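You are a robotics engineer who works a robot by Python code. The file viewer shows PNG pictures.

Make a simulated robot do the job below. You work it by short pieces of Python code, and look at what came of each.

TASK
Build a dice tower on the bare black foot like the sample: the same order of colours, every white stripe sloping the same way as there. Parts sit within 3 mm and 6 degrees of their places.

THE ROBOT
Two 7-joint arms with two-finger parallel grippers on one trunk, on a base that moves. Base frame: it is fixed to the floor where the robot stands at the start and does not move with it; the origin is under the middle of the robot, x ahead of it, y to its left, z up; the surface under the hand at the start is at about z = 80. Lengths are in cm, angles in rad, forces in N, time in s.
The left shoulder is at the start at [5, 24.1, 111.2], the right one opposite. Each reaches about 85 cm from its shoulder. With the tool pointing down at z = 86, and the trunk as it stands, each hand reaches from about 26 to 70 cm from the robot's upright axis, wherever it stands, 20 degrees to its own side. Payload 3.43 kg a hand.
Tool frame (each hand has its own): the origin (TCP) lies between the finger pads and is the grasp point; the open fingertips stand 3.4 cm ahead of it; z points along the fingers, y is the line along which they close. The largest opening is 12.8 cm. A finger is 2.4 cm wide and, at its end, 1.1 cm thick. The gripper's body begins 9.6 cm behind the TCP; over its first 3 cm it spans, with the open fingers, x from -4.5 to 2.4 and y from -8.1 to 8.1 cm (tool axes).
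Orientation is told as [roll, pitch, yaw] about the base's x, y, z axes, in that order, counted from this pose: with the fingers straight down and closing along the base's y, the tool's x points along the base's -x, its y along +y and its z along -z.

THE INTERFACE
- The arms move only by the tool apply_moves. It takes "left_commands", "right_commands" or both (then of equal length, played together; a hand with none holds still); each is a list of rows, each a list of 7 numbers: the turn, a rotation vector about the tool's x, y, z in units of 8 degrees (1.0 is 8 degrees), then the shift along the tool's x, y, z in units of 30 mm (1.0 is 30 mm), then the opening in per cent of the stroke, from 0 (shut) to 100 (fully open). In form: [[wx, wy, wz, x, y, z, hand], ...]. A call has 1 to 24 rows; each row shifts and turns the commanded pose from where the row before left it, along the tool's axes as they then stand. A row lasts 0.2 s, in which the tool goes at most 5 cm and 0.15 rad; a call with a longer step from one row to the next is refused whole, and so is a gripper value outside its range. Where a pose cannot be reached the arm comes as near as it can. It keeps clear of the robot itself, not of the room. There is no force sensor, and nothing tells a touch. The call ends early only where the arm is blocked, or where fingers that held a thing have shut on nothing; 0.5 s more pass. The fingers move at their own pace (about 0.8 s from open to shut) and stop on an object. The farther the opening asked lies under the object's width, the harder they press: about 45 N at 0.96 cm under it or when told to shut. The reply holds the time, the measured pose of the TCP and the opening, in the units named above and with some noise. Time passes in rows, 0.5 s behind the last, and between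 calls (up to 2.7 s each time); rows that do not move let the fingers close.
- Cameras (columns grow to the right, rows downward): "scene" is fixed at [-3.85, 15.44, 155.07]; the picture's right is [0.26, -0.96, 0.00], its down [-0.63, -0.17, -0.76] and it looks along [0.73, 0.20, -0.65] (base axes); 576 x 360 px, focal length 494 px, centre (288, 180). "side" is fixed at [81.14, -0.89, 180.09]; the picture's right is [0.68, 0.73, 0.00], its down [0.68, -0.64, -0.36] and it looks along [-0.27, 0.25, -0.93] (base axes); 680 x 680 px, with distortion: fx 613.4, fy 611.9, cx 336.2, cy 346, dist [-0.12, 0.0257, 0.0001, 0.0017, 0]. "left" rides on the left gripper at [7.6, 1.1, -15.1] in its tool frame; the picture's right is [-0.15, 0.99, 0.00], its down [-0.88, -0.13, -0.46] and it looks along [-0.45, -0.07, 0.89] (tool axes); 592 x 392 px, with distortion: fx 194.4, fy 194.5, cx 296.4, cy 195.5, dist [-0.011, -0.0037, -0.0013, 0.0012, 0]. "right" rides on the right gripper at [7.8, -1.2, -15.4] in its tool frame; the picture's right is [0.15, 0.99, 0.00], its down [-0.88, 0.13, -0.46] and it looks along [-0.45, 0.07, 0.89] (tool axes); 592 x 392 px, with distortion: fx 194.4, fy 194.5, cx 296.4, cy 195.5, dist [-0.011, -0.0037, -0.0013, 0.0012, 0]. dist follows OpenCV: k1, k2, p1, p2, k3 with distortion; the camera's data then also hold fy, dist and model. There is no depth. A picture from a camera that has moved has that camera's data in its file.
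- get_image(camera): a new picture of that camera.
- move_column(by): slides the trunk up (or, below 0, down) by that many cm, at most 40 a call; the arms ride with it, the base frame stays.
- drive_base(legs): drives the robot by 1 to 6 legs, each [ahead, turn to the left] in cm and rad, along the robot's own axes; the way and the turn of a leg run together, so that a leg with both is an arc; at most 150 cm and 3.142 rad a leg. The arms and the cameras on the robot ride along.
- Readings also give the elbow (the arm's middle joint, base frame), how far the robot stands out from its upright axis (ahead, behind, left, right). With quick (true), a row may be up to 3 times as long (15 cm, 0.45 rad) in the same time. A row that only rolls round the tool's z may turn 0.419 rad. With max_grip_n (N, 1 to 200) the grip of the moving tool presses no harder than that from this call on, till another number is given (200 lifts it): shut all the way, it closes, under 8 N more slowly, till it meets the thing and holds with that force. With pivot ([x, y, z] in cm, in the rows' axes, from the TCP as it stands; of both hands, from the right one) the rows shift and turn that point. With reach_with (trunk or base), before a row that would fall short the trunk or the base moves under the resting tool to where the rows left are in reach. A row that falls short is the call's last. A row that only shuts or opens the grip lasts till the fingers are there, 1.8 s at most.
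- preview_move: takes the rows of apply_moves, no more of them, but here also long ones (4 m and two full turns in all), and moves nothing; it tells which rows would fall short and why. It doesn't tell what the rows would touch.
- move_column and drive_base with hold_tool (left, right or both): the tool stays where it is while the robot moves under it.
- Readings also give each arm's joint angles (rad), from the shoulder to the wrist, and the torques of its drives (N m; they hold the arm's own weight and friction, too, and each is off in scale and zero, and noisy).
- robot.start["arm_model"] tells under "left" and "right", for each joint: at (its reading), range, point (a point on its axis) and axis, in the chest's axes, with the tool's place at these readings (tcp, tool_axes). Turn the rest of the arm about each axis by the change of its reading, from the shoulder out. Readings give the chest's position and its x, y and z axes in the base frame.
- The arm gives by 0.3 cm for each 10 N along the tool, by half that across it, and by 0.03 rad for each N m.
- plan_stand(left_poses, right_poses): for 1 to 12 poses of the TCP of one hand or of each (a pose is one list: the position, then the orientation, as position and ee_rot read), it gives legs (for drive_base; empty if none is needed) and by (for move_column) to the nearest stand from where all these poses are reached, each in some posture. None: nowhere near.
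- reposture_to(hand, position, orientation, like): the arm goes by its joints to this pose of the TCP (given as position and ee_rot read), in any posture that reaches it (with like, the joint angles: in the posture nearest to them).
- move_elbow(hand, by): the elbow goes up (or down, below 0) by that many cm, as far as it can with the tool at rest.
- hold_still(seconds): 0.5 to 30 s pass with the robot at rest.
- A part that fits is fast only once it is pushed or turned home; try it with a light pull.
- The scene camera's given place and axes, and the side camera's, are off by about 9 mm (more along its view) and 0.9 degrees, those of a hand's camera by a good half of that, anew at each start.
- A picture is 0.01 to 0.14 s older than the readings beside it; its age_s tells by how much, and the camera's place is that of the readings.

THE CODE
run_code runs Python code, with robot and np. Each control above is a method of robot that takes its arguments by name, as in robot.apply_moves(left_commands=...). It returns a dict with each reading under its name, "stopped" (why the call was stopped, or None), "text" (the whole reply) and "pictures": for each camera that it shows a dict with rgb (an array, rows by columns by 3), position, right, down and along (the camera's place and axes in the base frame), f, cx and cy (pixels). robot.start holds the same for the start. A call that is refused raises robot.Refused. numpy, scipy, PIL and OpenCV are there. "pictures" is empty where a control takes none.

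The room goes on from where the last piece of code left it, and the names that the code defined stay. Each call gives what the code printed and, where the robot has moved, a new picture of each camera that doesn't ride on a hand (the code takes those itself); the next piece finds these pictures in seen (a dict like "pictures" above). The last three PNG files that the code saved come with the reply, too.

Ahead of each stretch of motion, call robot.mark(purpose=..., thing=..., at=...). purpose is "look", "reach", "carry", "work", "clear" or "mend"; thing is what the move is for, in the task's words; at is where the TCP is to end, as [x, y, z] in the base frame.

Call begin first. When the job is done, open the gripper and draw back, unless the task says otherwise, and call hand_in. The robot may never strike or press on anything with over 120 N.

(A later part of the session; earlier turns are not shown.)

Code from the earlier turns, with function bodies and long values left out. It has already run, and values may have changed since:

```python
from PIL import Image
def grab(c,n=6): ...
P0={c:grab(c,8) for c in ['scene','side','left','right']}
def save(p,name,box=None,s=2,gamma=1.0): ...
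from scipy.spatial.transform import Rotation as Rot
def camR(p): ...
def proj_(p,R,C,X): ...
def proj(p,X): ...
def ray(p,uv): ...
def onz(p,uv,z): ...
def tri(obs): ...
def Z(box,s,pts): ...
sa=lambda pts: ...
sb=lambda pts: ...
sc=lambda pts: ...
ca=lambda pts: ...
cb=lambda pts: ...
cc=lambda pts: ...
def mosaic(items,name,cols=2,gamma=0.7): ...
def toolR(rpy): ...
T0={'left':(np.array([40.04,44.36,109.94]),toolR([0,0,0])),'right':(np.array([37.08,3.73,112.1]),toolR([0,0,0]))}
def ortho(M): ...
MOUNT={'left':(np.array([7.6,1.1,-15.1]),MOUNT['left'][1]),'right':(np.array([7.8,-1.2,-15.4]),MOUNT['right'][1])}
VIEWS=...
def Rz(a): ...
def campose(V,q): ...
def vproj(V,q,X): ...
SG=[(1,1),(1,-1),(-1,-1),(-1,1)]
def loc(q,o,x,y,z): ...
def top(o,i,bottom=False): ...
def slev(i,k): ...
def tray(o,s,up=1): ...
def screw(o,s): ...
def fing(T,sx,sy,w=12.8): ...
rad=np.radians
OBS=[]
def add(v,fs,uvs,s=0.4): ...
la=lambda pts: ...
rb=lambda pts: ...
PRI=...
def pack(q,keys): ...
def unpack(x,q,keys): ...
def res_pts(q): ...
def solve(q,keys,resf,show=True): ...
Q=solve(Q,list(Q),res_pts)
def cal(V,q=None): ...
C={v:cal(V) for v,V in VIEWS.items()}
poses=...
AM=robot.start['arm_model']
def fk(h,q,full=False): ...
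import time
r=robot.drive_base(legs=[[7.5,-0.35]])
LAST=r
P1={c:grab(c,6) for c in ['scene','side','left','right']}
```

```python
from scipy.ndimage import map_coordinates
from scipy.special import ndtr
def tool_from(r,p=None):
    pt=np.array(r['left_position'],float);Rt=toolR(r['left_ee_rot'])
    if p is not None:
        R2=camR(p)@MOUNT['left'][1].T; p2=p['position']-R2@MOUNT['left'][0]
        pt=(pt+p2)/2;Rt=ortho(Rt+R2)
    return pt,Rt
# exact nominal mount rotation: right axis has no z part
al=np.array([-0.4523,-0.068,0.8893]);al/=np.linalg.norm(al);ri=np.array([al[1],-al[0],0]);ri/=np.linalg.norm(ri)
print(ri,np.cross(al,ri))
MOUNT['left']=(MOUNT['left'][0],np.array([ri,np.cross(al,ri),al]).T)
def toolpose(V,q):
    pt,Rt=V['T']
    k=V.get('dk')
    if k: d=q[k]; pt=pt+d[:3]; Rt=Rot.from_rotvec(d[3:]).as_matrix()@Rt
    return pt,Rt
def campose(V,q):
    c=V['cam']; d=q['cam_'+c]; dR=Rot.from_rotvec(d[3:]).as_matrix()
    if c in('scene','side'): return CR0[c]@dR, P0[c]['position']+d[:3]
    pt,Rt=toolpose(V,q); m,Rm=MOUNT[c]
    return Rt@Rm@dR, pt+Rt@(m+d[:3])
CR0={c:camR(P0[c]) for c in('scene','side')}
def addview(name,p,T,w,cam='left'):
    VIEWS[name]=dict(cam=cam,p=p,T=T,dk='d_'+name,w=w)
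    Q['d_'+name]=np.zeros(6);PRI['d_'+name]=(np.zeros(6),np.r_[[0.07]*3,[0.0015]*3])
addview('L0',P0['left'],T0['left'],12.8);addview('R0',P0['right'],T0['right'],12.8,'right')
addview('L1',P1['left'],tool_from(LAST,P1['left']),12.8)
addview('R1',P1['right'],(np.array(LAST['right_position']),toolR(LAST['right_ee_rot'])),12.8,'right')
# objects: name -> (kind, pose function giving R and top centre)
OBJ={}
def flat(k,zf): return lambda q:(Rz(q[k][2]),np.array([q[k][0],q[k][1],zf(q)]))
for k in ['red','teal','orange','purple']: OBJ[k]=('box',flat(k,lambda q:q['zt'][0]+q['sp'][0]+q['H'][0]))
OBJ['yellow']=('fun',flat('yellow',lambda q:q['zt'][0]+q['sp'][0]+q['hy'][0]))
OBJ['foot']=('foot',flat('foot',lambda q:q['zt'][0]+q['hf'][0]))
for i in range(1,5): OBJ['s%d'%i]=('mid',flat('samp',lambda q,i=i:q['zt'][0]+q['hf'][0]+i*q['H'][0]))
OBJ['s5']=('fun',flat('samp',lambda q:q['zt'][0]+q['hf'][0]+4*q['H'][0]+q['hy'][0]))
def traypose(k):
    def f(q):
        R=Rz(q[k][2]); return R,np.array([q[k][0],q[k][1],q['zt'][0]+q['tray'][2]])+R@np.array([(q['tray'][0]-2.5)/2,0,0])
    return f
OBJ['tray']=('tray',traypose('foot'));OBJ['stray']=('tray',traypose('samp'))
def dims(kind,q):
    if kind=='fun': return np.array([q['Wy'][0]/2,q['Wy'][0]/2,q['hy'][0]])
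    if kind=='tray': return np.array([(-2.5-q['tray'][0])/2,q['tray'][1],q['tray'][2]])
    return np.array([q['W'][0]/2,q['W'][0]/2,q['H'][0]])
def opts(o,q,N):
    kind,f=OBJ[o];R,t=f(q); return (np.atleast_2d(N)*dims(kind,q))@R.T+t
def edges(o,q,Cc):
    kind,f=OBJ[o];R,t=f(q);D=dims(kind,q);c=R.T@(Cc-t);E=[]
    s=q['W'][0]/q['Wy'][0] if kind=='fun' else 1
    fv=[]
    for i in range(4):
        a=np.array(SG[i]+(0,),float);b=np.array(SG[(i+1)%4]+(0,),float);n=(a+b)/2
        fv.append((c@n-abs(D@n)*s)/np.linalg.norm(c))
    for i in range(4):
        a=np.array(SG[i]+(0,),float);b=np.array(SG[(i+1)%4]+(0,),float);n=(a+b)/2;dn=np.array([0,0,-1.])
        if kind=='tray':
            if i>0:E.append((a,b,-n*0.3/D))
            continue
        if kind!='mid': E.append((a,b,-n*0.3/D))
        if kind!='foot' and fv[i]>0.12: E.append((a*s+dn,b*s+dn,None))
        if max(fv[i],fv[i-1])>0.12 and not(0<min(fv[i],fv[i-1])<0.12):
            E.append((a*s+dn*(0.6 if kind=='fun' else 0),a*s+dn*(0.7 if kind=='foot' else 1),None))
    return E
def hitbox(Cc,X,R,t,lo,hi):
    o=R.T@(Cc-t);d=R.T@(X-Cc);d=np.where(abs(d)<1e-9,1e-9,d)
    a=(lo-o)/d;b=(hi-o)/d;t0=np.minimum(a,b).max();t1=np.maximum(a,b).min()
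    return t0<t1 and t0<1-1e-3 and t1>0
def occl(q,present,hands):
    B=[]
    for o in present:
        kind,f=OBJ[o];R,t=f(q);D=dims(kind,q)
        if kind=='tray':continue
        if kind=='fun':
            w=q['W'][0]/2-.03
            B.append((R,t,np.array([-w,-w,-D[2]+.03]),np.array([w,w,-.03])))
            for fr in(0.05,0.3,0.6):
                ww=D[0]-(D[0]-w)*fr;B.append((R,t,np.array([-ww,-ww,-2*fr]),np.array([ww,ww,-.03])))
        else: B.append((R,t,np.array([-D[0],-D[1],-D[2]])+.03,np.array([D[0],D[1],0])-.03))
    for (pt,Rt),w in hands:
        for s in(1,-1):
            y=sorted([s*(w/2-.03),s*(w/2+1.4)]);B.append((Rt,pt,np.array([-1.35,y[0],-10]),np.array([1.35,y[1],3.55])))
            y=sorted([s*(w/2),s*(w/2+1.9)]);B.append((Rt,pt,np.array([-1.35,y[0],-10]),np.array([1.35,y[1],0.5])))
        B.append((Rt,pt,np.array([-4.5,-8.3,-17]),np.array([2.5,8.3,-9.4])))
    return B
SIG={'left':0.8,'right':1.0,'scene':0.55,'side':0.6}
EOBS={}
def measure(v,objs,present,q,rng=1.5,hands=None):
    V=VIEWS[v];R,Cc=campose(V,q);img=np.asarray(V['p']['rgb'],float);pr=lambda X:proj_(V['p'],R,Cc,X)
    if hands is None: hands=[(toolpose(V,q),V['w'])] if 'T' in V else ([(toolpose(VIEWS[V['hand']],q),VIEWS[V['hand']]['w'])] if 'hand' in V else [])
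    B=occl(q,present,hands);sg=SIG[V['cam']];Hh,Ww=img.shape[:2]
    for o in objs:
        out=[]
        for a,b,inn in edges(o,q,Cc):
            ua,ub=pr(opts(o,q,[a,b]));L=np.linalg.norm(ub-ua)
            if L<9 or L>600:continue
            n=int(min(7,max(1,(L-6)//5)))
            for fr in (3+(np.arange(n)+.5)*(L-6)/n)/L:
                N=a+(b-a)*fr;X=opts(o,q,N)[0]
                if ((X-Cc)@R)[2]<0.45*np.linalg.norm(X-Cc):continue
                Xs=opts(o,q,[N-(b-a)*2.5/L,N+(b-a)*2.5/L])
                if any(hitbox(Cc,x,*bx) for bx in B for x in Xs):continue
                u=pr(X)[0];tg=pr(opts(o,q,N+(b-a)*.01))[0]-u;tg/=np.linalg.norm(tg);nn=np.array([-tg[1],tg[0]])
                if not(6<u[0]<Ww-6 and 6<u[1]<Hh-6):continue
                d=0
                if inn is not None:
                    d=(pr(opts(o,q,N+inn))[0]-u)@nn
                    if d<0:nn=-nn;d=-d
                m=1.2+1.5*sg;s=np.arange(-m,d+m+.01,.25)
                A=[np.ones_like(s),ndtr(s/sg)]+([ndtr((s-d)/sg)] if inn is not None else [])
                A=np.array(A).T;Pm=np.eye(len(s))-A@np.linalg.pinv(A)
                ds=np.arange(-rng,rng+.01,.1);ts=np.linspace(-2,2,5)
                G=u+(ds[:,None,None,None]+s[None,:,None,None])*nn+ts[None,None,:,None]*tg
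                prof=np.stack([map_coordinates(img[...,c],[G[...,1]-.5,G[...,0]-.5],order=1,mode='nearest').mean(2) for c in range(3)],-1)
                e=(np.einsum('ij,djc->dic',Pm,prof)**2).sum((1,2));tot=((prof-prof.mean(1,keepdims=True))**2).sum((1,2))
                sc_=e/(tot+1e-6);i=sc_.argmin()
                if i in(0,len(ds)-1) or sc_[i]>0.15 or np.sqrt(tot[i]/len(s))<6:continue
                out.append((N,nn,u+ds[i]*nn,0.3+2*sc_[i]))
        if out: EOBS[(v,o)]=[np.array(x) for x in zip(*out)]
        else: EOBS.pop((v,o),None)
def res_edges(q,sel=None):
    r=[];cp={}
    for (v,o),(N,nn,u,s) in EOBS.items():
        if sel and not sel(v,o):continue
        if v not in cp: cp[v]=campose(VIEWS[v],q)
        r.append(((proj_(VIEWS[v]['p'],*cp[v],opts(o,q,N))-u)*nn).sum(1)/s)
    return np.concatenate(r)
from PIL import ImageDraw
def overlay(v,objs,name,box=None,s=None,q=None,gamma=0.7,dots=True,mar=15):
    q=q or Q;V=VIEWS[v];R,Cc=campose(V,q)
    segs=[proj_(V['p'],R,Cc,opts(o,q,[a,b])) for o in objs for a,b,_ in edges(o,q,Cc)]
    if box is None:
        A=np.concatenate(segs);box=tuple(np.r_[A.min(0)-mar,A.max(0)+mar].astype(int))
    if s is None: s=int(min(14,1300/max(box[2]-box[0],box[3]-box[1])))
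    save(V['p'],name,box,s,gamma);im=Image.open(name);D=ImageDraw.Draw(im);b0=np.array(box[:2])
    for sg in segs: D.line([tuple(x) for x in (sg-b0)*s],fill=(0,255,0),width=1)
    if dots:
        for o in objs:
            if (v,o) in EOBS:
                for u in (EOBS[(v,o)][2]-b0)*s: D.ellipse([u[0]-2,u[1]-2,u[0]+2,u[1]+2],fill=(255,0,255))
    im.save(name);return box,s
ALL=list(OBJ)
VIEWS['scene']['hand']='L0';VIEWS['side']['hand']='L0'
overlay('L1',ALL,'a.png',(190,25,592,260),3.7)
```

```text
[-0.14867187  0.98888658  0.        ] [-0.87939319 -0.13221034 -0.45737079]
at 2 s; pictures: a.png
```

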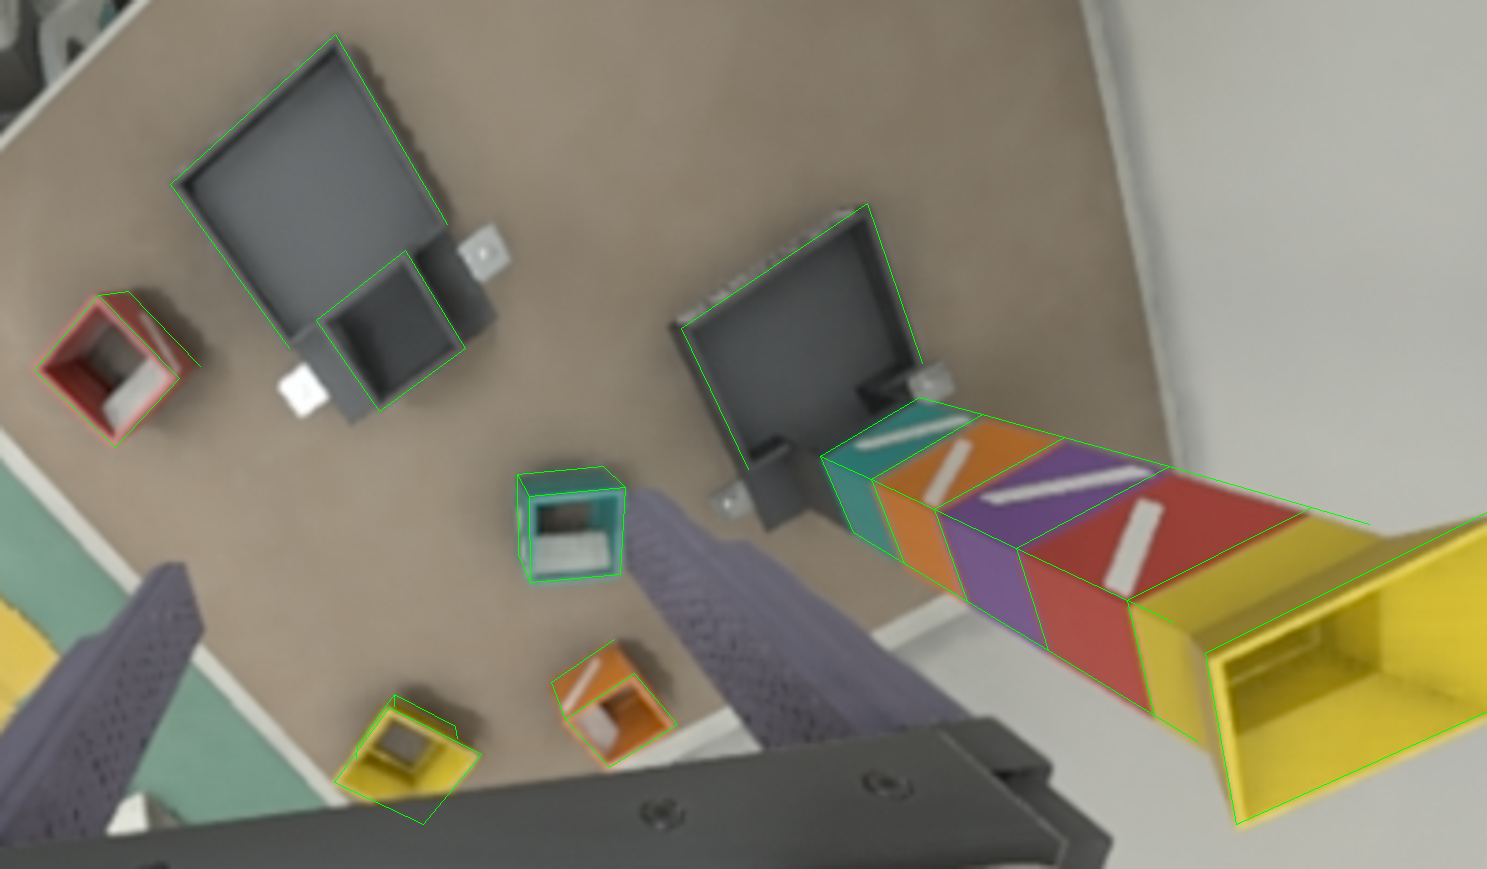

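```python
for v in ['scene','side','L0','R0','L1','R1']: measure(v,ALL,ALL,Q,rng=2.0)
print(sum(len(e[0]) for e in EOBS.values()))
FOBS=[o for o in OBS if 'fing' in o[1].__qualname__]
OBS0=OBS;OBS=FOBS
res_all=lambda q:np.r_[res_edges(q),res_pts(q)]
t=time.time()
keys=[k for k in Q if k!='screw']
Q=solve(Q,keys,res_all,False)
for v in ['scene','side','L0','R0','L1','R1']: measure(v,ALL,ALL,Q,rng=1.2)
Q=solve(Q,keys,res_all);print(time.time()-t)
overlay('L1',['foot','tray','red','teal'],'a.png')
overlay('side',['foot','tray','red','teal'],'b.png')
```

```text
873
rms 0.850173811278795
cam_scene [-0.5954  0.8218  0.4895  0.0218 -0.0098  0.0006] +- [0.075 0.106 0.103 0.001 0.001 0.001]
cam_side [-0.2417  0.2543 -0.0427 -0.0094 -0.0003 -0.0086] +- [0.099 0.101 0.108 0.001 0.001 0.001]
cam_left [ 0.6166 -0.2429 -1.3268 -0.0067  0.0016  0.0092] +- [0.067 0.068 0.092 0.001 0.002 0.002]
cam_right [ 0.412  -0.1802 -0.3128  0.0008 -0.0017  0.0008] +- [0.078 0.069 0.11  0.002 0.002 0.002]
zt [111.0777] +- [0.061]
W [5.5784] +- [0.009]
H [4.8221] +- [0.008]
sp [-30.5837] +- [0.025]
hf [-24.8955] +- [0.022]
hy [4.0572] +- [0.014]
Wy [7.8268] +- [0.015]
tray [-12.4664   5.4585 -28.7824] +- [0.02  0.009 0.024]
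fing [1.1846 0.1019 3.4172] +- [0.021 0.023 0.051]
foot [56.0019 28.5873  0.1001] +- [0.037 0.035 0.002]
samp [75.9813 49.7281  0.1   ] +- [0.061 0.06  0.002]
red [50.1621 13.9953  0.2095] +- [0.037 0.032 0.005]
teal [71.5061 32.7375 -0.414 ] +- [0.053 0.05  0.006]
orange [85.7088 30.1908  0.1992] +- [0.068 0.063 0.008]
yellow [82.4549 15.0218  0.5052] +- [0.065 0.06  0.005]
purple [44.6542 55.7538  0.7395] +- [0.047 0.054 0.008]
d_L0 [ 0.0239 -0.0123  0.0823 -0.     -0.0006 -0.0002] +- [0.055 0.055 0.066 0.001 0.001 0.001]
d_R0 [-0.0161  0.0361 -0.022  -0.0001 -0.0001  0.0003] +- [0.059 0.059 0.063 0.001 0.001 0.001]
d_L1 [-0.0355  0.0182 -0.0534  0.0003  0.0001 -0.    ] +- [0.056 0.055 0.063 0.001 0.001 0.001]
d_R1 [-0.0093 -0.0412  0.0314  0.0001  0.0001 -0.0004] +- [0.058 0.06  0.064 0.001 0.001 0.001]
7.932271718978882
at 2 s; pictures: a.png, b.png
```

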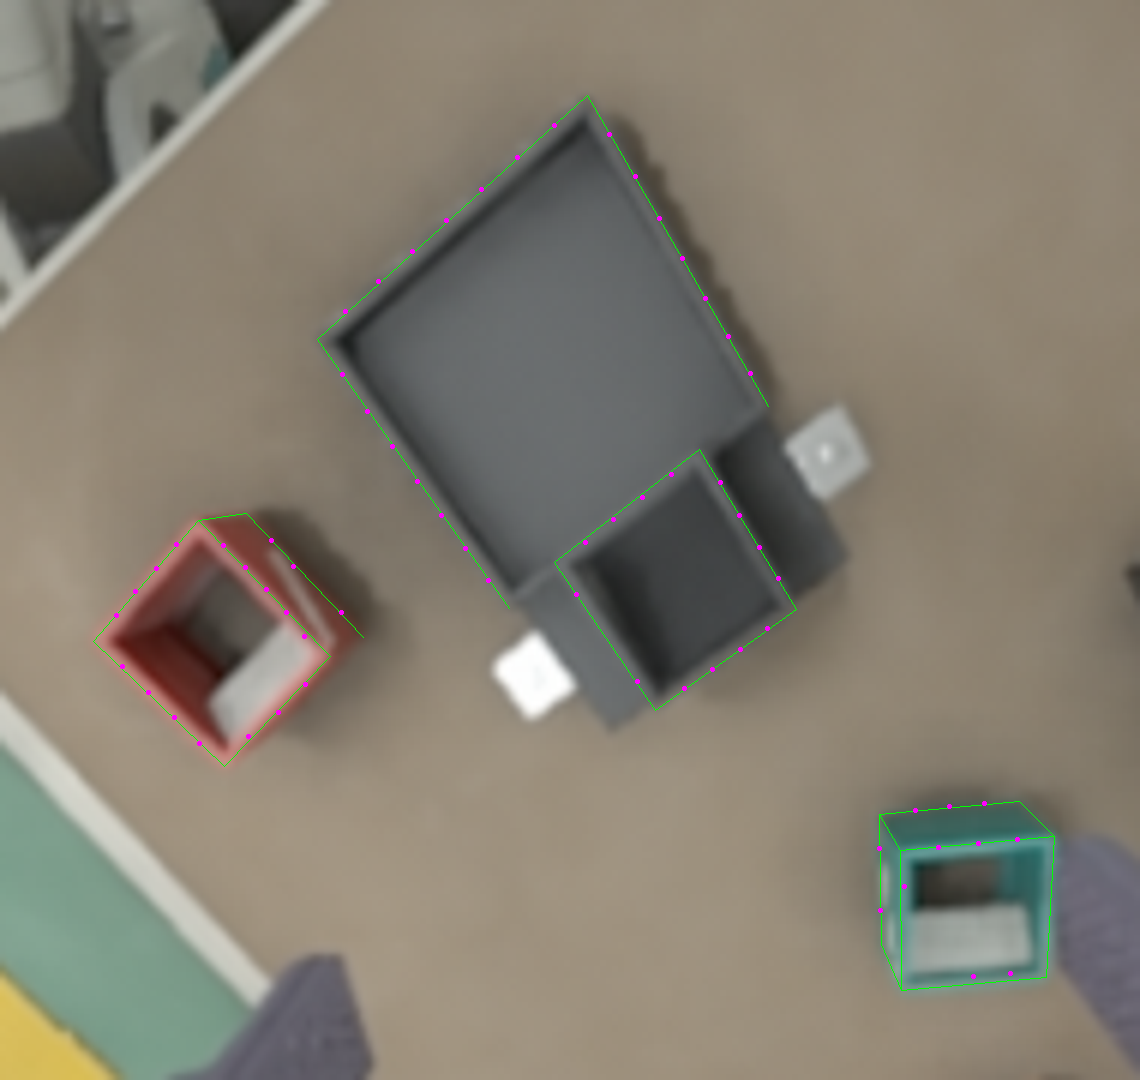

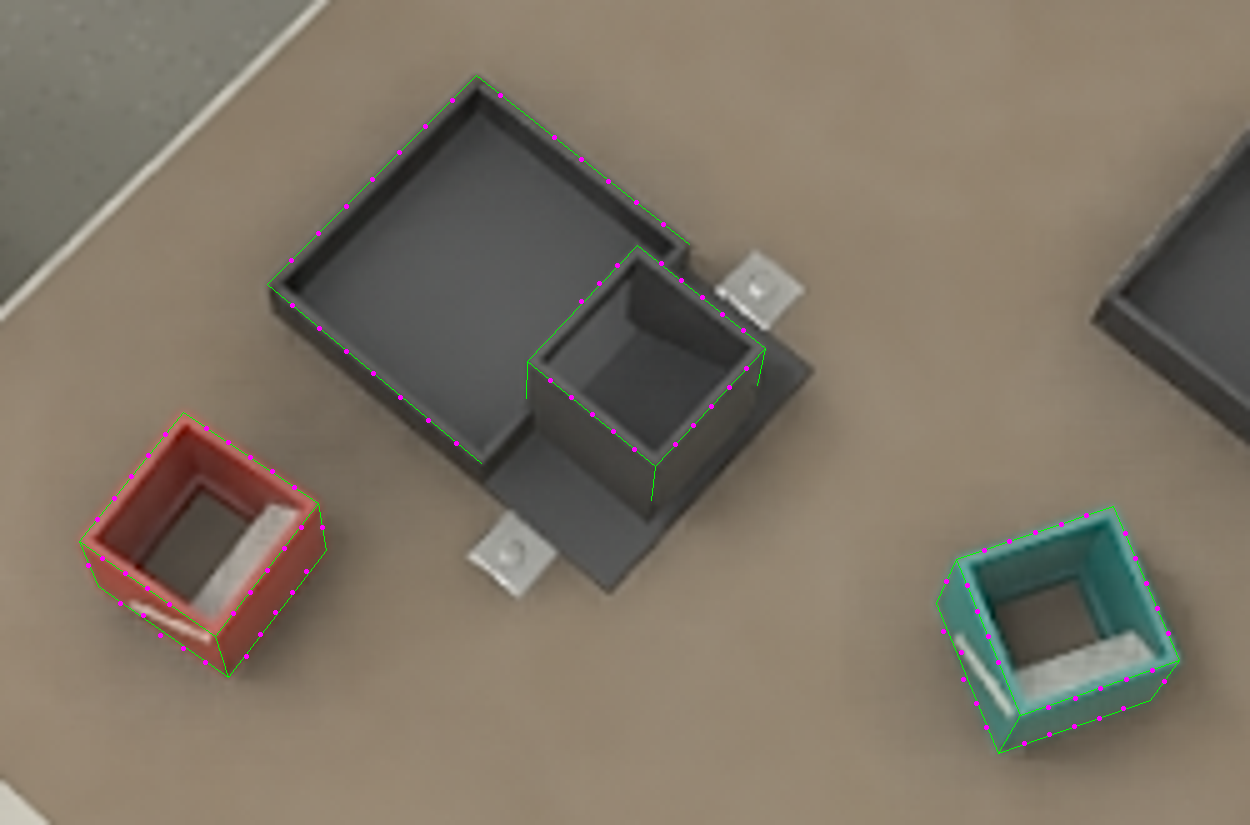

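```python
dz=Q['zt'][0]-79.9;Q['zt']=np.array([79.9]);Q['sp']=Q['sp']+dz;Q['hf']=Q['hf']+dz;Q['tray']=Q['tray']+[0,0,dz]
FIXED={'zt','screw'}
def TR_(yaw,tilt=0): return toolR([0,-tilt,yaw])   # tilt>0: fingers point outward
CMD=[*toolpose(VIEWS['L1'],Q)]
def smooth(x): x=np.clip(x,0,1); return x*x*(3-2*x)
def plan(wps,R1,g,rot=(0,1),g0=None,gr=(0,1),vmax=3.5,wmax=0.13,acc=0.9,vend=0.5,start=None,cut=6):
    p0,Ra=start or CMD
    P=[np.array(p0,float)]+[np.array(w,float) for w in wps]
    pts=[P[0]]
    for i in range(1,len(P)-1):
        a,b,c=P[i-1],P[i],P[i+1];la_=np.linalg.norm(a-b);lc=np.linalg.norm(c-b)
        ct=cut[i-1] if isinstance(cut,list) else (cut,cut)
        A=b+(a-b)*min(ct[0]/la_,0.5 if not isinstance(cut,list) else 1);Cc=b+(c-b)*min(ct[1]/lc,0.5 if not isinstance(cut,list) else 1)
        pts+=[(1-t)**2*A+2*t*(1-t)*b+t*t*Cc for t in np.linspace(0,1,20)]
    pts=np.array(pts+[P[-1]]);s=np.r_[0,np.cumsum(np.linalg.norm(np.diff(pts,axis=0),axis=1)+1e-9)]
    u=np.linspace(0,1,600);X=np.stack([np.interp(u*s[-1],s,pts[:,k]) for k in range(3)],1)
    rv=Rot.from_matrix(Ra.T@R1).as_rotvec();lin=np.clip((u-rot[0])/(rot[1]-rot[0]),0,1);fr=0.5*lin+0.5*smooth(lin)
    dl=np.maximum(np.linalg.norm(np.diff(X,axis=0),axis=1),np.diff(fr)*np.linalg.norm(rv)*vmax/wmax)+1e-9
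    l=np.r_[0,np.cumsum(dl)];lm=(l[1:]+l[:-1])/2
    v=np.minimum(vmax,np.minimum(np.sqrt(0.5**2+2*acc*lm),np.sqrt(vend**2+2*acc*0.6*(l[-1]-lm))))
    t=np.r_[0,np.cumsum(dl/v)];n=max(1,int(np.ceil(t[-1])));ui=np.interp(np.arange(1,n+1)*t[-1]/n,t,u)
    out=[]
    for x in ui:
        gi=g if g0 is None else g0+(g-g0)*np.clip((x-gr[0])/(gr[1]-gr[0]),0,1)
        out.append((np.array([np.interp(x,u,X[:,k]) for k in range(3)]),Ra@Rot.from_rotvec(rv*np.interp(x,u,fr)).as_matrix(),float(gi)))
    return out
def torows(path,start=None):
    p,R=start or CMD;rows=[]
    for p1,R1,g in path:
        rows.append([*map(float,Rot.from_matrix(R.T@R1).as_rotvec()/rad(8)),*map(float,R.T@(p1-p)/3),float(g)]);p,R=p1,R1
    return rows
def preview(path):
    pp=path if len(path)<=24 else [path[i] for i in np.linspace(0,len(path)-1,24).round().astype(int)]
    print(len(path),'rows:',robot.preview_move(left_commands=torows(pp))['text'])
def go(path,**kw):
    global LAST
    for i in range(0,len(path),24):
        ch=path[i:i+24];LAST=r=robot.apply_moves(left_commands=torows(ch),**kw);CMD[0],CMD[1]=ch[-1][0],ch[-1][1]
        if r['stopped']: print('STOPPED',r['text']);break
    print('t',r['time'],'pos',r['left_position'],'err',(r['left_position']-CMD[0]).round(2),'rot err',Rot.from_matrix(toolR(r['left_ee_rot'])@CMD[1].T).as_rotvec().round(4),'w',r['left_gripper_width'])
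    print('  q',r['left_joint angles'],'tau',r['left_joint torques'],'elbow',r['left_elbow'],'chest',r['chest position'])
    return not r['stopped']
def snap(name,w=None,n=5):
    p=grab('left',n);addview(name,p,tool_from(LAST,p),w or LAST['left_gripper_width'])
    VIEWS[name]['cmd']=(CMD[0].copy(),CMD[1].copy());VIEWS[name]['r']={k:v for k,v in LAST.items() if k!='pictures'}
    for c in('scene','side'): VIEWS[name+c]=dict(cam=c,p=grab(c,n),hand=name)
tx,ty,tyaw=Q['teal'];ZG=84.7
path=plan([[tx,ty,97],[tx,ty,ZG]],TR_(tyaw),66,rot=(0,0.6),cut=[(12,7)])
preview(path)
robot.mark(purpose="reach",thing="teal storey",at=[tx,ty,ZG])
go(path);snap('L2')
overlay('L2',['teal','foot'],'a.png',(100,0,500,270),3.5)
```

```text
13 rows: every row is in reach
t 4.8 pos [71.63, 32.58, 84.8] err [ 0.12 -0.16  0.1 ] rot err [ 0.0026  0.001  -0.002 ] w 8.44
  q [-1.009, 2.154, 0.476, 1.178, 2.121, -1.168, -0.157] tau [11.31, 5.68, 4.74, -2.29, 0.02, 0.13, -0.01] elbow [44.23, 38.11, 119.32] chest [7.29, -1.13, 111.17]
at 5 s; pictures: scene, side, a.png
```

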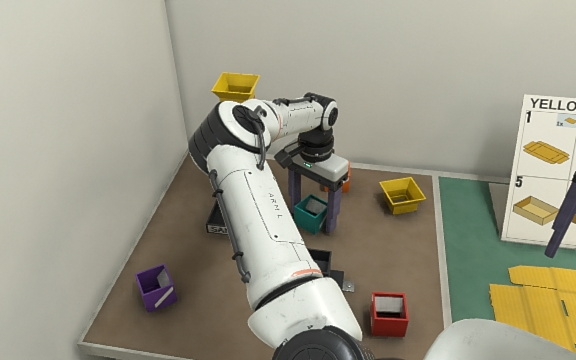

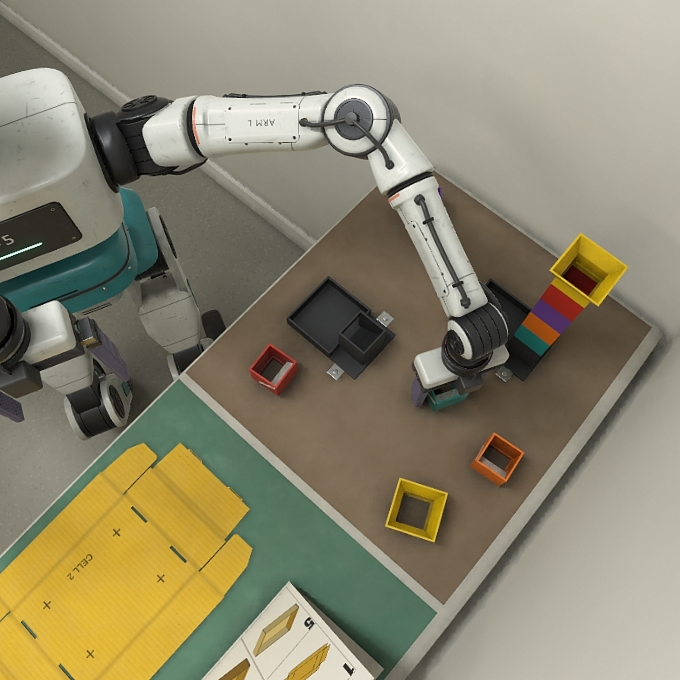

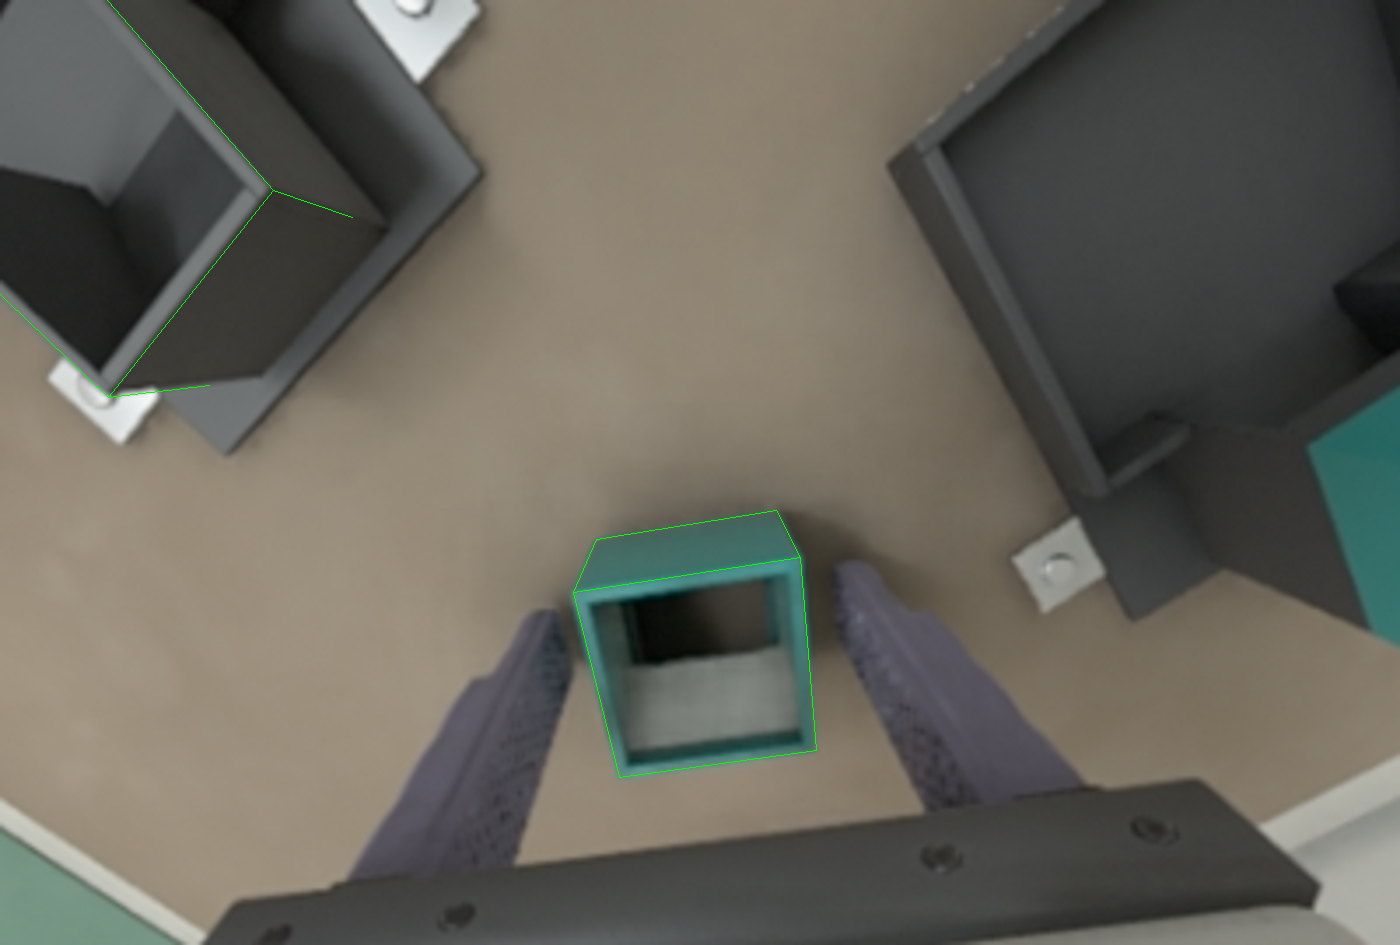

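```python
measure('L2',ALL,ALL,Q,rng=2.5)
Q=solve(Q,[k for k in Q if k not in FIXED],res_all,False)
print(Q['d_L2'].round(3),Q['foot'],Q['teal'],Q['cam_left'].round(3),Q['hf'],Q['sp'],Q['W'],Q['H'])
fx,fy,fyaw=Q['foot']
path=plan([[tx,ty,96],[fx,fy,96],[fx,fy,92.3]],TR_(fyaw+np.pi/2),0,rot=(0.15,0.92),cut=[(7,7),(6,3)],wmax=0.145)
preview(path)
go([(CMD[0],CMD[1],0)],max_grip_n=20)
snap('L3')
if 5.1<LAST['left_gripper_width']<5.8:
    robot.mark(purpose="carry",thing="teal storey",at=[fx,fy,90.4])
    go(path);snap('L4')
    overlay('L4',['foot','tray','red','s1','s2'],'a.png',(100,0,500,270),3.5)
```

```text
[ 0.021 -0.008 -0.008 -0.001  0.001 -0.   ] [55.98390377 28.57373289  0.09824679] [71.5212099  32.72417412 -0.41585522] [ 0.61  -0.223 -1.306 -0.007  0.001  0.009] [6.31694337] [0.61117644] [5.58795512] [4.81543552]
20 rows: every row is in reach
t 6.9 pos [71.63, 32.62, 84.77] err [ 0.12 -0.12  0.07] rot err [ 0.0026  0.001  -0.002 ] w 5.55
  q [-1.009, 2.154, 0.476, 1.178, 2.121, -1.168, -0.159] tau [11.15, 6.2, 5.03, -2.44, 0.14, 0.03, -0.05] elbow [44.09, 38.36, 119.01] chest [7.29, -1.13, 111.17]
t 11.3 pos [56.21, 28.59, 92.17] err [ 0.23  0.02 -0.13] rot err [-0.0038  0.0077 -0.0001] w 5.51
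  q [-0.112, 2.225, -0.202, 1.96, 2.126, -1.075, 2.232] tau [7.08, 9.62, 5.38, -2.69, 0.23, -0.01, -0.08] elbow [32.55, 41.72, 129.38] chest [7.38, -1.28, 111.06]
at 11 s; pictures: scene, side, a.png
```

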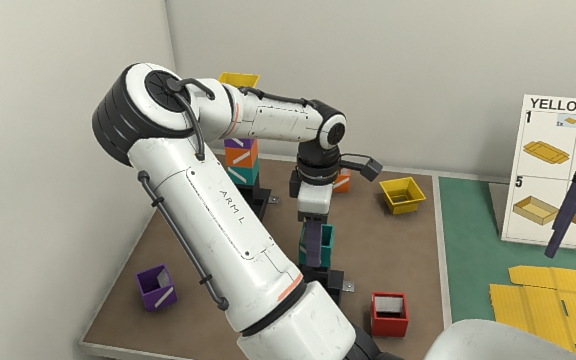

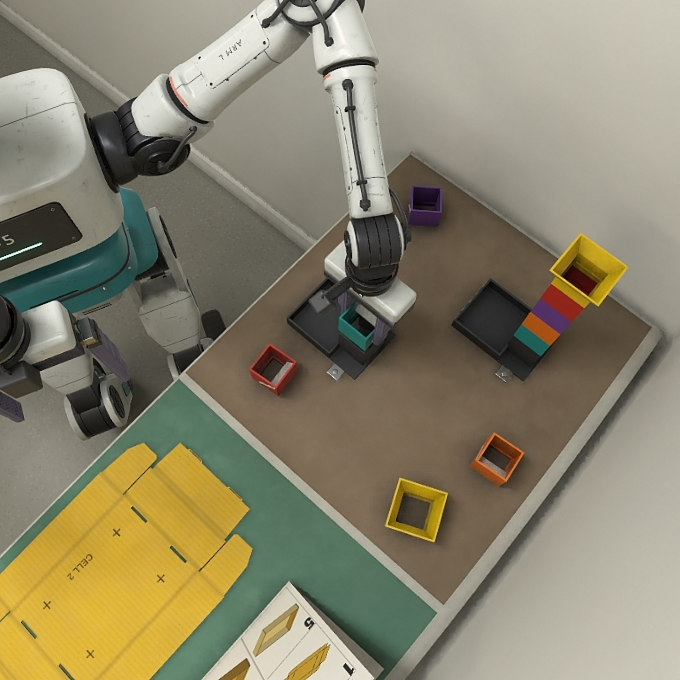

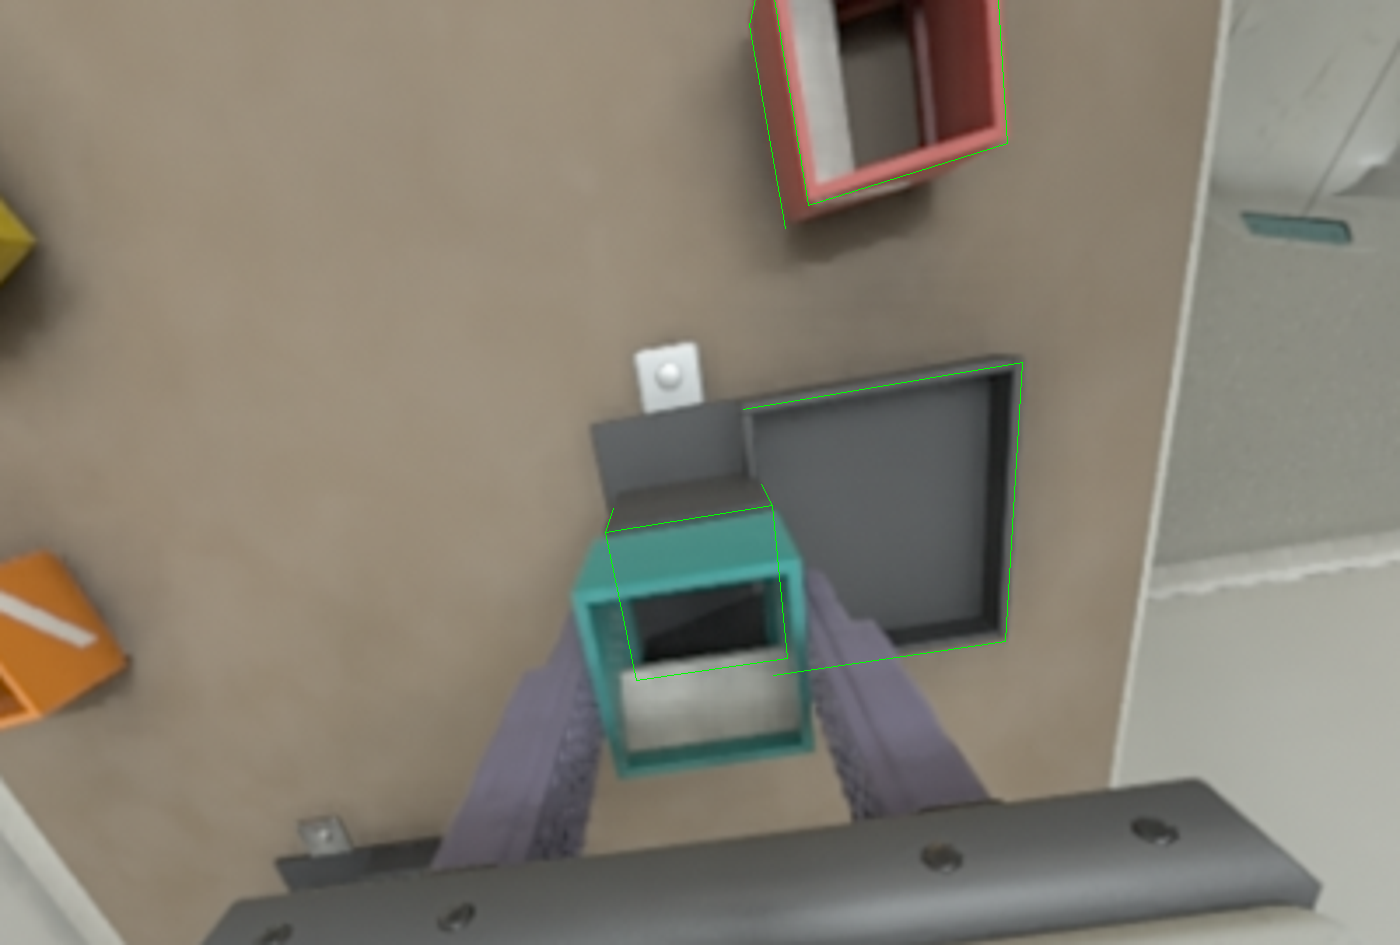

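```python
HELD={}
def hold(k,v):
    R,t=OBJ[k][1](Q);pt,Rt=toolpose(VIEWS[v],Q)
    Rr=Rt.T@R;tr=Rt.T@(t-pt)
    # square the part to the pads
    j=np.argmax(abs(Rr[1]));a=Rr[:,j]*np.sign(Rr[1,j]);Rr=Rot.from_rotvec(np.cross(a,[0,1,0])).as_matrix()@Rr
    HELD[k]=Rr;tr[1]=0;Q['h_'+k]=np.r_[tr,0,0,0];PRI['h_'+k]=(Q['h_'+k].copy(),np.array([.2,.06,.2,.004,.02,.004]))
def heldobj(k,v):
    def f(q):
        pt,Rt=toolpose(VIEWS[v],q);h=q['h_'+k];return Rt@Rot.from_rotvec(h[3:]).as_matrix()@HELD[k],pt+Rt@h[:3]
    OBJ[k+'@'+v]=(OBJ[k][0],f);return k+'@'+v
hold('teal','L2')
STAT=[o for o in ALL if o!='teal']
for it in range(2):
    rg=[2.5,1.2][it]
    for v in['L3','L4']:
        o=heldobj('teal',v);measure(v,STAT+[o],STAT+[o],Q,rng=rg)
    measure('L4side',[o,'foot'],STAT+[o],Q,rng=rg);measure('L4scene',[o],STAT+[o],Q,rng=rg)
    Q=solve(Q,[k for k in Q if k not in FIXED],res_all,it==1)
def relrep(o,below):
    R,t=OBJ[o][1](Q);Rb,tb=OBJ[below][1](Q);b=opts(o,Q,[0,0,-1])[0]
    M=R@Rb.T;k=np.round(np.arctan2(M[1,0],M[0,0])/(np.pi/2));rv=Rot.from_matrix(R@(Rb@Rz(k*np.pi/2)).T).as_rotvec()
    print('bottom centre - seat',(b-tb).round(3),'rot deg',np.degrees(rv).round(2),'quarter turns',k);return b-tb,rv,b
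relrep(o,'foot')
overlay('L4',[o,'foot'],'a.png',gamma=0.6);overlay('L4side',[o,'foot'],'b.png',gamma=0.6);overlay('L4scene',[o,'foot'],'c.png',gamma=0.6)
```

```text
rms 0.8707518238545248
cam_scene [-0.5942  0.8502  0.4651  0.0221 -0.0093  0.0005] +- [0.069 0.095 0.099 0.001 0.001 0.001]
cam_side [-0.3597  0.2077  0.0083 -0.0104  0.0008 -0.0086] +- [0.085 0.089 0.094 0.001 0.001 0.001]
cam_left [ 0.5746 -0.2288 -1.31   -0.0075  0.0002  0.0094] +- [0.042 0.036 0.071 0.001 0.001 0.001]
cam_right [ 0.4386 -0.1671 -0.3266 -0.0002 -0.0024  0.0008] +- [0.078 0.068 0.109 0.002 0.001 0.001]
W [5.5901] +- [0.006]
H [4.8178] +- [0.006]
sp [0.6042] +- [0.073]
hf [6.3196] +- [0.07]
hy [4.0445] +- [0.011]
Wy [7.827] +- [0.012]
tray [-12.4229   5.4441   2.3739] +- [0.015 0.007 0.073]
fing [1.1823 0.0968 3.4169] +- [0.021 0.023 0.049]
foot [55.9991 28.5698  0.0995] +- [0.028 0.026 0.001]
samp [75.9892 49.7142  0.1002] +- [0.047 0.045 0.001]
red [50.1922 13.9813  0.2106] +- [0.029 0.027 0.002]
teal [71.5449 32.7059 -0.4163] +- [0.038 0.037 0.003]
orange [85.7499 30.1644  0.1972] +- [0.05  0.049 0.005]
yellow [82.4846 14.9955  0.5056] +- [0.048 0.047 0.003]
purple [44.693  55.7269  0.7395] +- [0.04  0.042 0.008]
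d_L0 [-0.0048  0.008   0.06    0.0005 -0.0006  0.0001] +- [0.043 0.041 0.051 0.001 0.001 0.001]
d_R0 [-0.0139  0.0297 -0.0301 -0.     -0.      0.0002] +- [0.058 0.057 0.064 0.001 0.001 0.001]
d_L1 [-0.0701  0.0485 -0.0403  0.0012 -0.0004  0.0006] +- [0.04  0.037 0.038 0.001 0.001 0.001]
d_R1 [-0.0097 -0.0337  0.0402 -0.     -0.     -0.0003] +- [0.058 0.058 0.065 0.001 0.001 0.001]
d_L2 [ 0.011   0.0119 -0.0107 -0.0004  0.0006 -0.0003] +- [0.038 0.037 0.036 0.001 0.001 0.001]
d_L3 [-0.0082 -0.0265  0.0095 -0.0009 -0.0009 -0.0006] +- [0.038 0.037 0.036 0.001 0.001 0.001]
d_L4 [-0.0152  0.074   0.0047 -0.0011 -0.0005 -0.0002] +- [0.046 0.051 0.037 0.001 0.001 0.001]
h_teal [ 0.0887  0.0247 -0.575  -0.0004  0.0042  0.0008] +- [0.042 0.034 0.075 0.003 0.002 0.003]
bottom centre - seat [ 0.11  -0.115  1.757] rot deg [-0.44  0.36 -0.05] quarter turns 1.0
at 11 s; pictures: a.png, b.png, c.png
```

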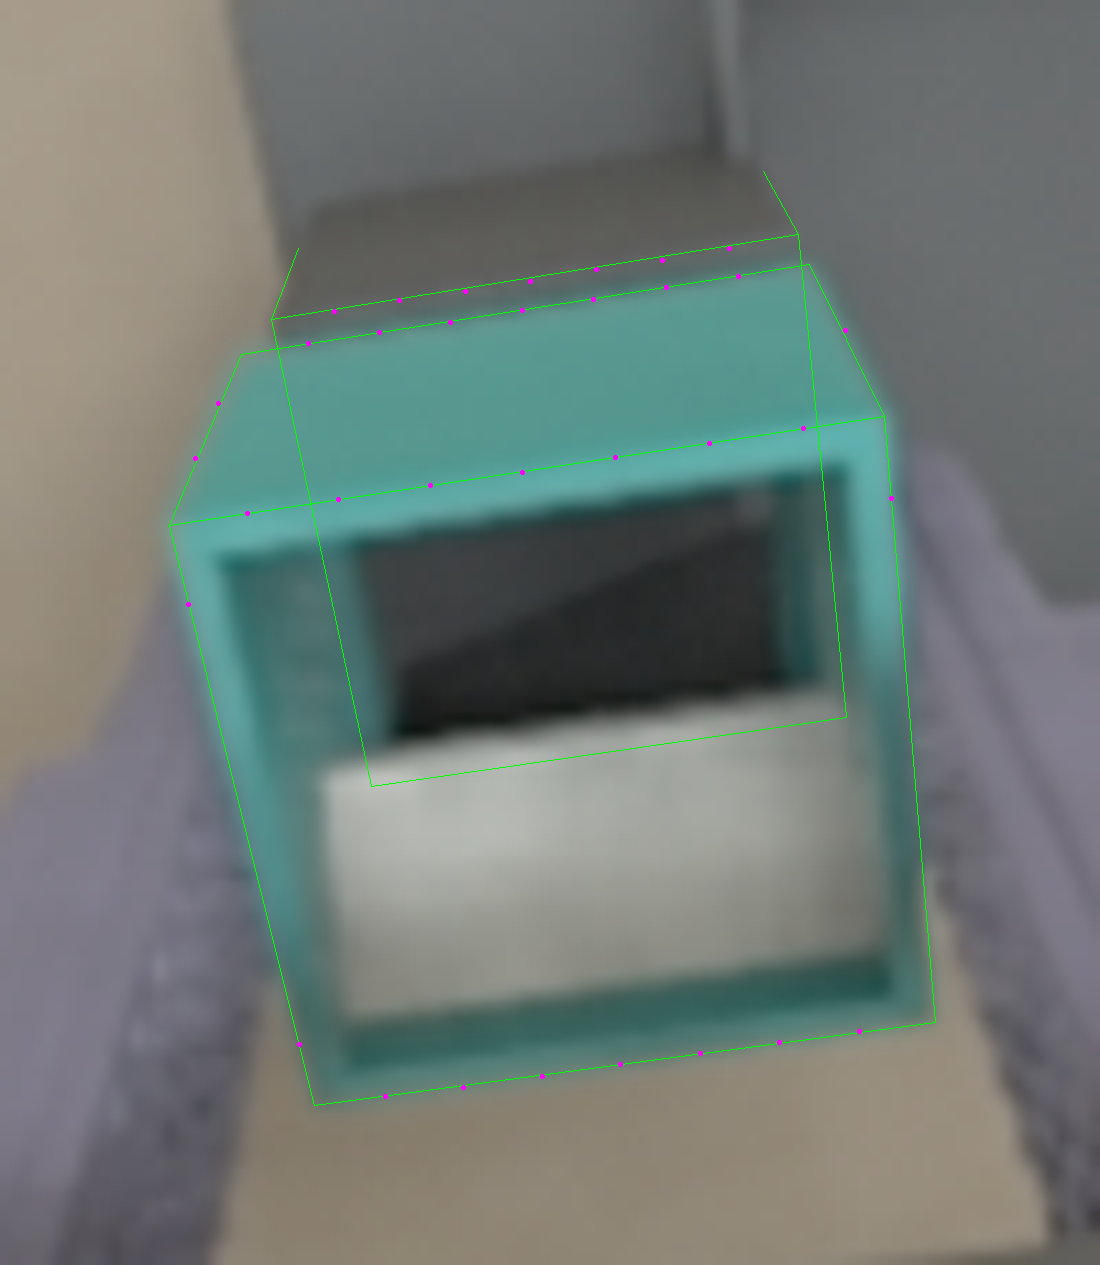

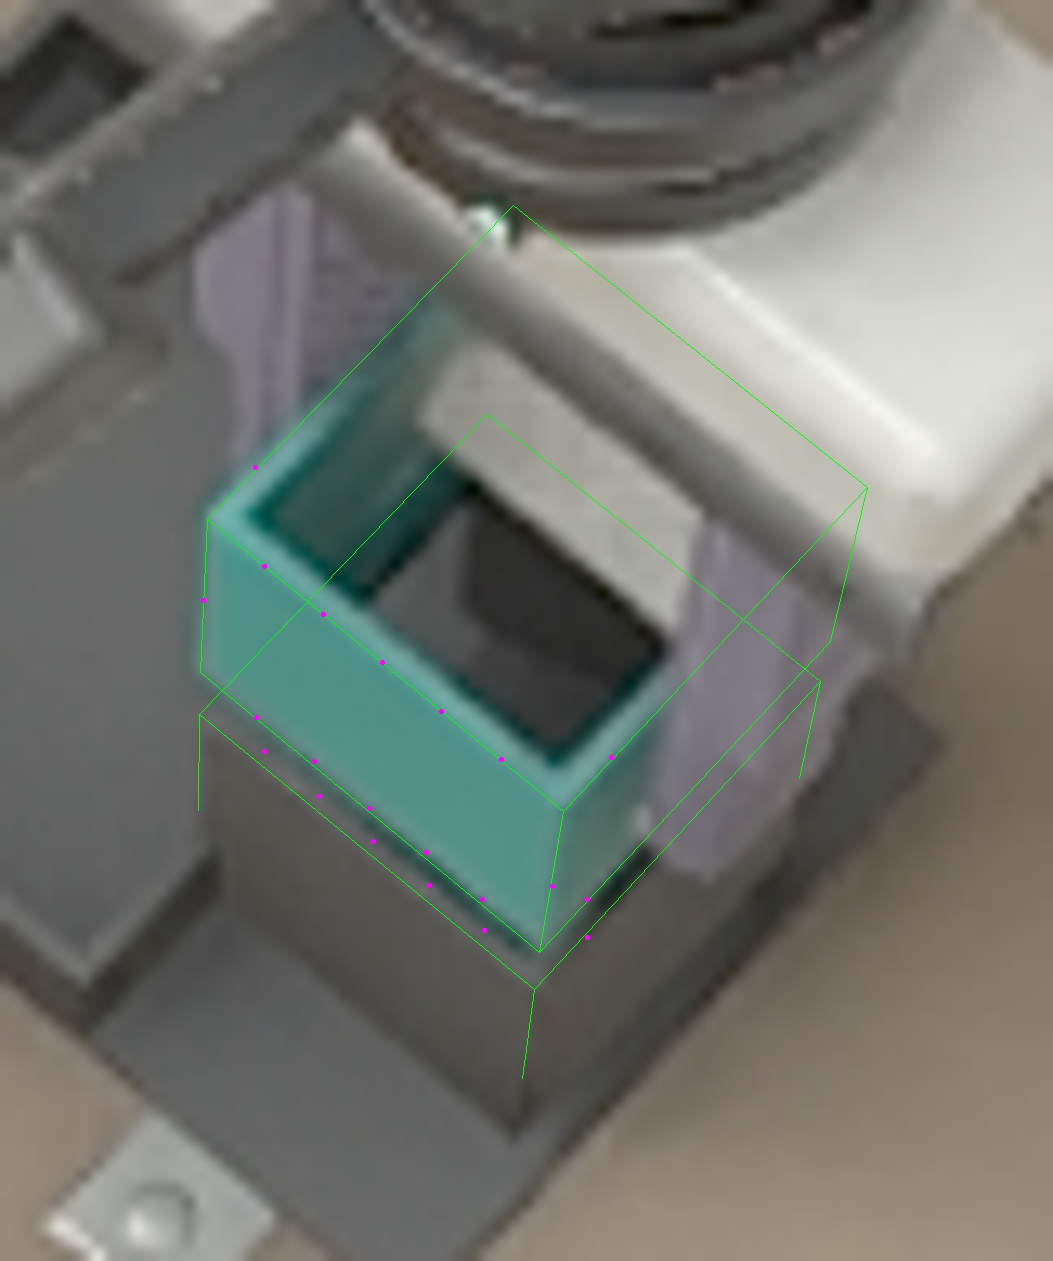

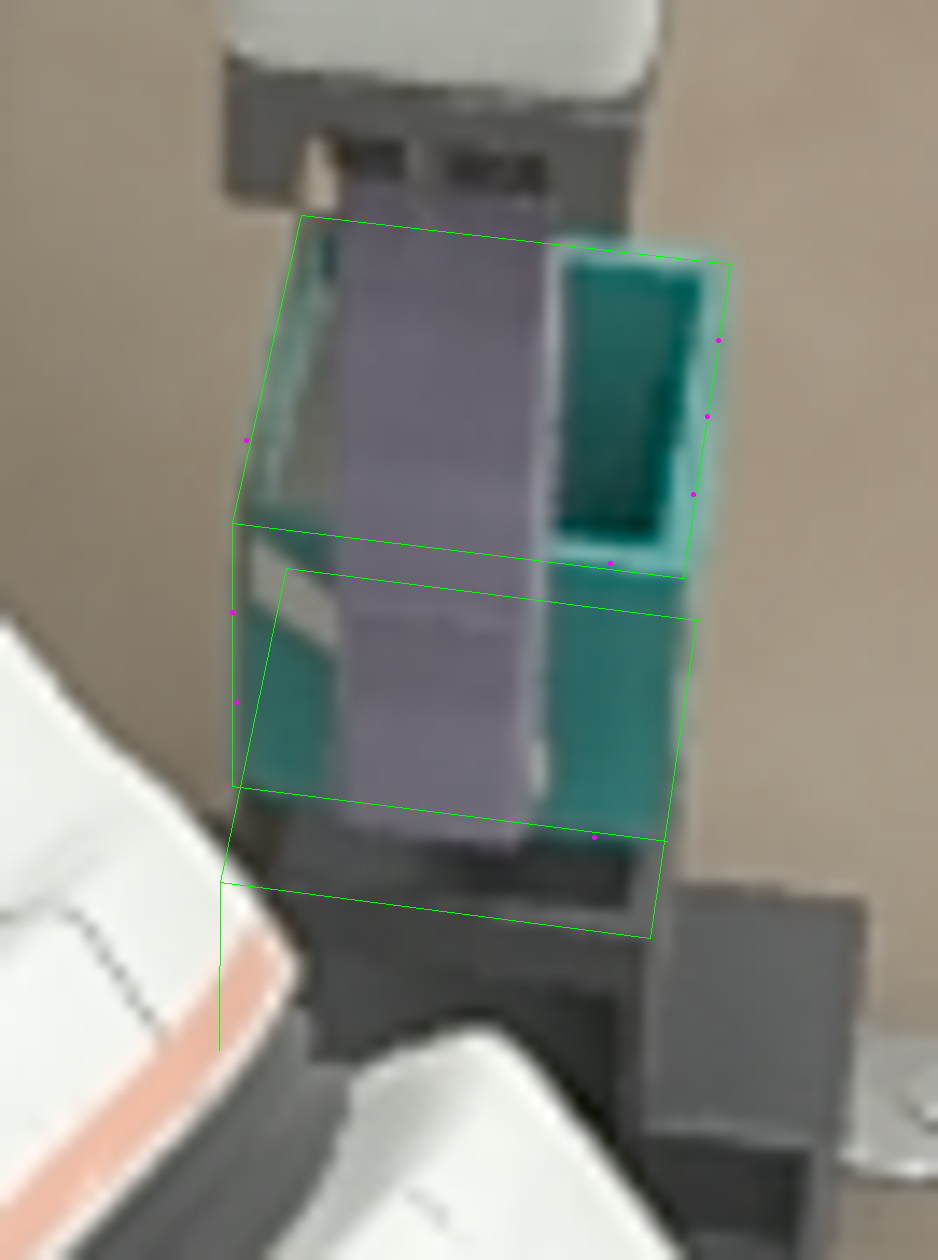

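```python
def seat(o,below,g=0,press=0.12,xy=None):
    d,rv,b=relrep(o,below)
    if xy is not None: d[:2]=b[:2]-xy
    dR=Rot.from_rotvec(-rv).as_matrix()
    p=b+dR@(CMD[0]-b)-d;R=dR@CMD[1]
    h=d[2]
    path=[(p+[0,0,z],R,g) for z in [h-0.35,(h-0.35)*0.7,(h-0.35)*0.42,(h-0.35)*0.15,-press]]
    return go(path)
def refit(v,held,stat,ext=(),free=(),extobjs=None):
    for rg in(2.5,1.2):
        os_=[heldobj(held,v)] if held else []
        measure(v,stat+os_,stat+os_,Q,rng=rg)
        for c in ext: measure(v+c,os_+list(extobjs or []),stat+os_,Q,rng=rg)
        Q.update(solve(Q,['d_'+v]+list(free),lambda q:res_edges(q,lambda vv,oo:vv in(v,v+'side',v+'scene')),False))
    print('d',Q['d_'+v].round(3),{k:Q[k].round(3) for k in free})
seat('teal@L4','foot');snap('L5')
h0=Q['h_teal'].copy();PRI['h_teal']=(h0,np.array([.1,.05,.3,.004,.02,.004]))
refit('L5','teal',[s for s in STAT if s!='foot'],('side','scene'),['h_teal'])
relrep('teal@L5','foot');Q['h_teal']=h0
o='teal@L5'
overlay('L5',[o],'a.png',gamma=0.6,s=8);overlay('L5side',[o],'b.png',gamma=0.6,s=10);overlay('L5scene',[o],'c.png',gamma=0.6,s=10)
```

```text
bottom centre - seat [ 0.11  -0.115  1.757] rot deg [-0.44  0.36 -0.05] quarter turns 1.0
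t 12.4 pos [55.99, 28.62, 90.39] err [ 0.14 -0.04 -0.03] rot err [ 0.0003 -0.0029 -0.0019] w 5.51
  q [-0.143, 2.218, -0.218, 1.99, 2.073, -1.016, 2.272] tau [6.38, 8.65, 4.72, -1.91, 0.29, 0.16, -0.06] elbow [33.28, 41.28, 129.11] chest [7.38, -1.29, 111.07]
d [-0.008  0.08   0.115 -0.001  0.     0.   ] {'h_teal': array([ 0.106,  0.021, -0.61 , -0.001,  0.007,  0.001])}
bottom centre - seat [-0.009 -0.049  0.07 ] rot deg [ 0.12 -0.47 -0.11] quarter turns 1.0
at 12 s; pictures: scene, side, a.png, b.png, c.png
```

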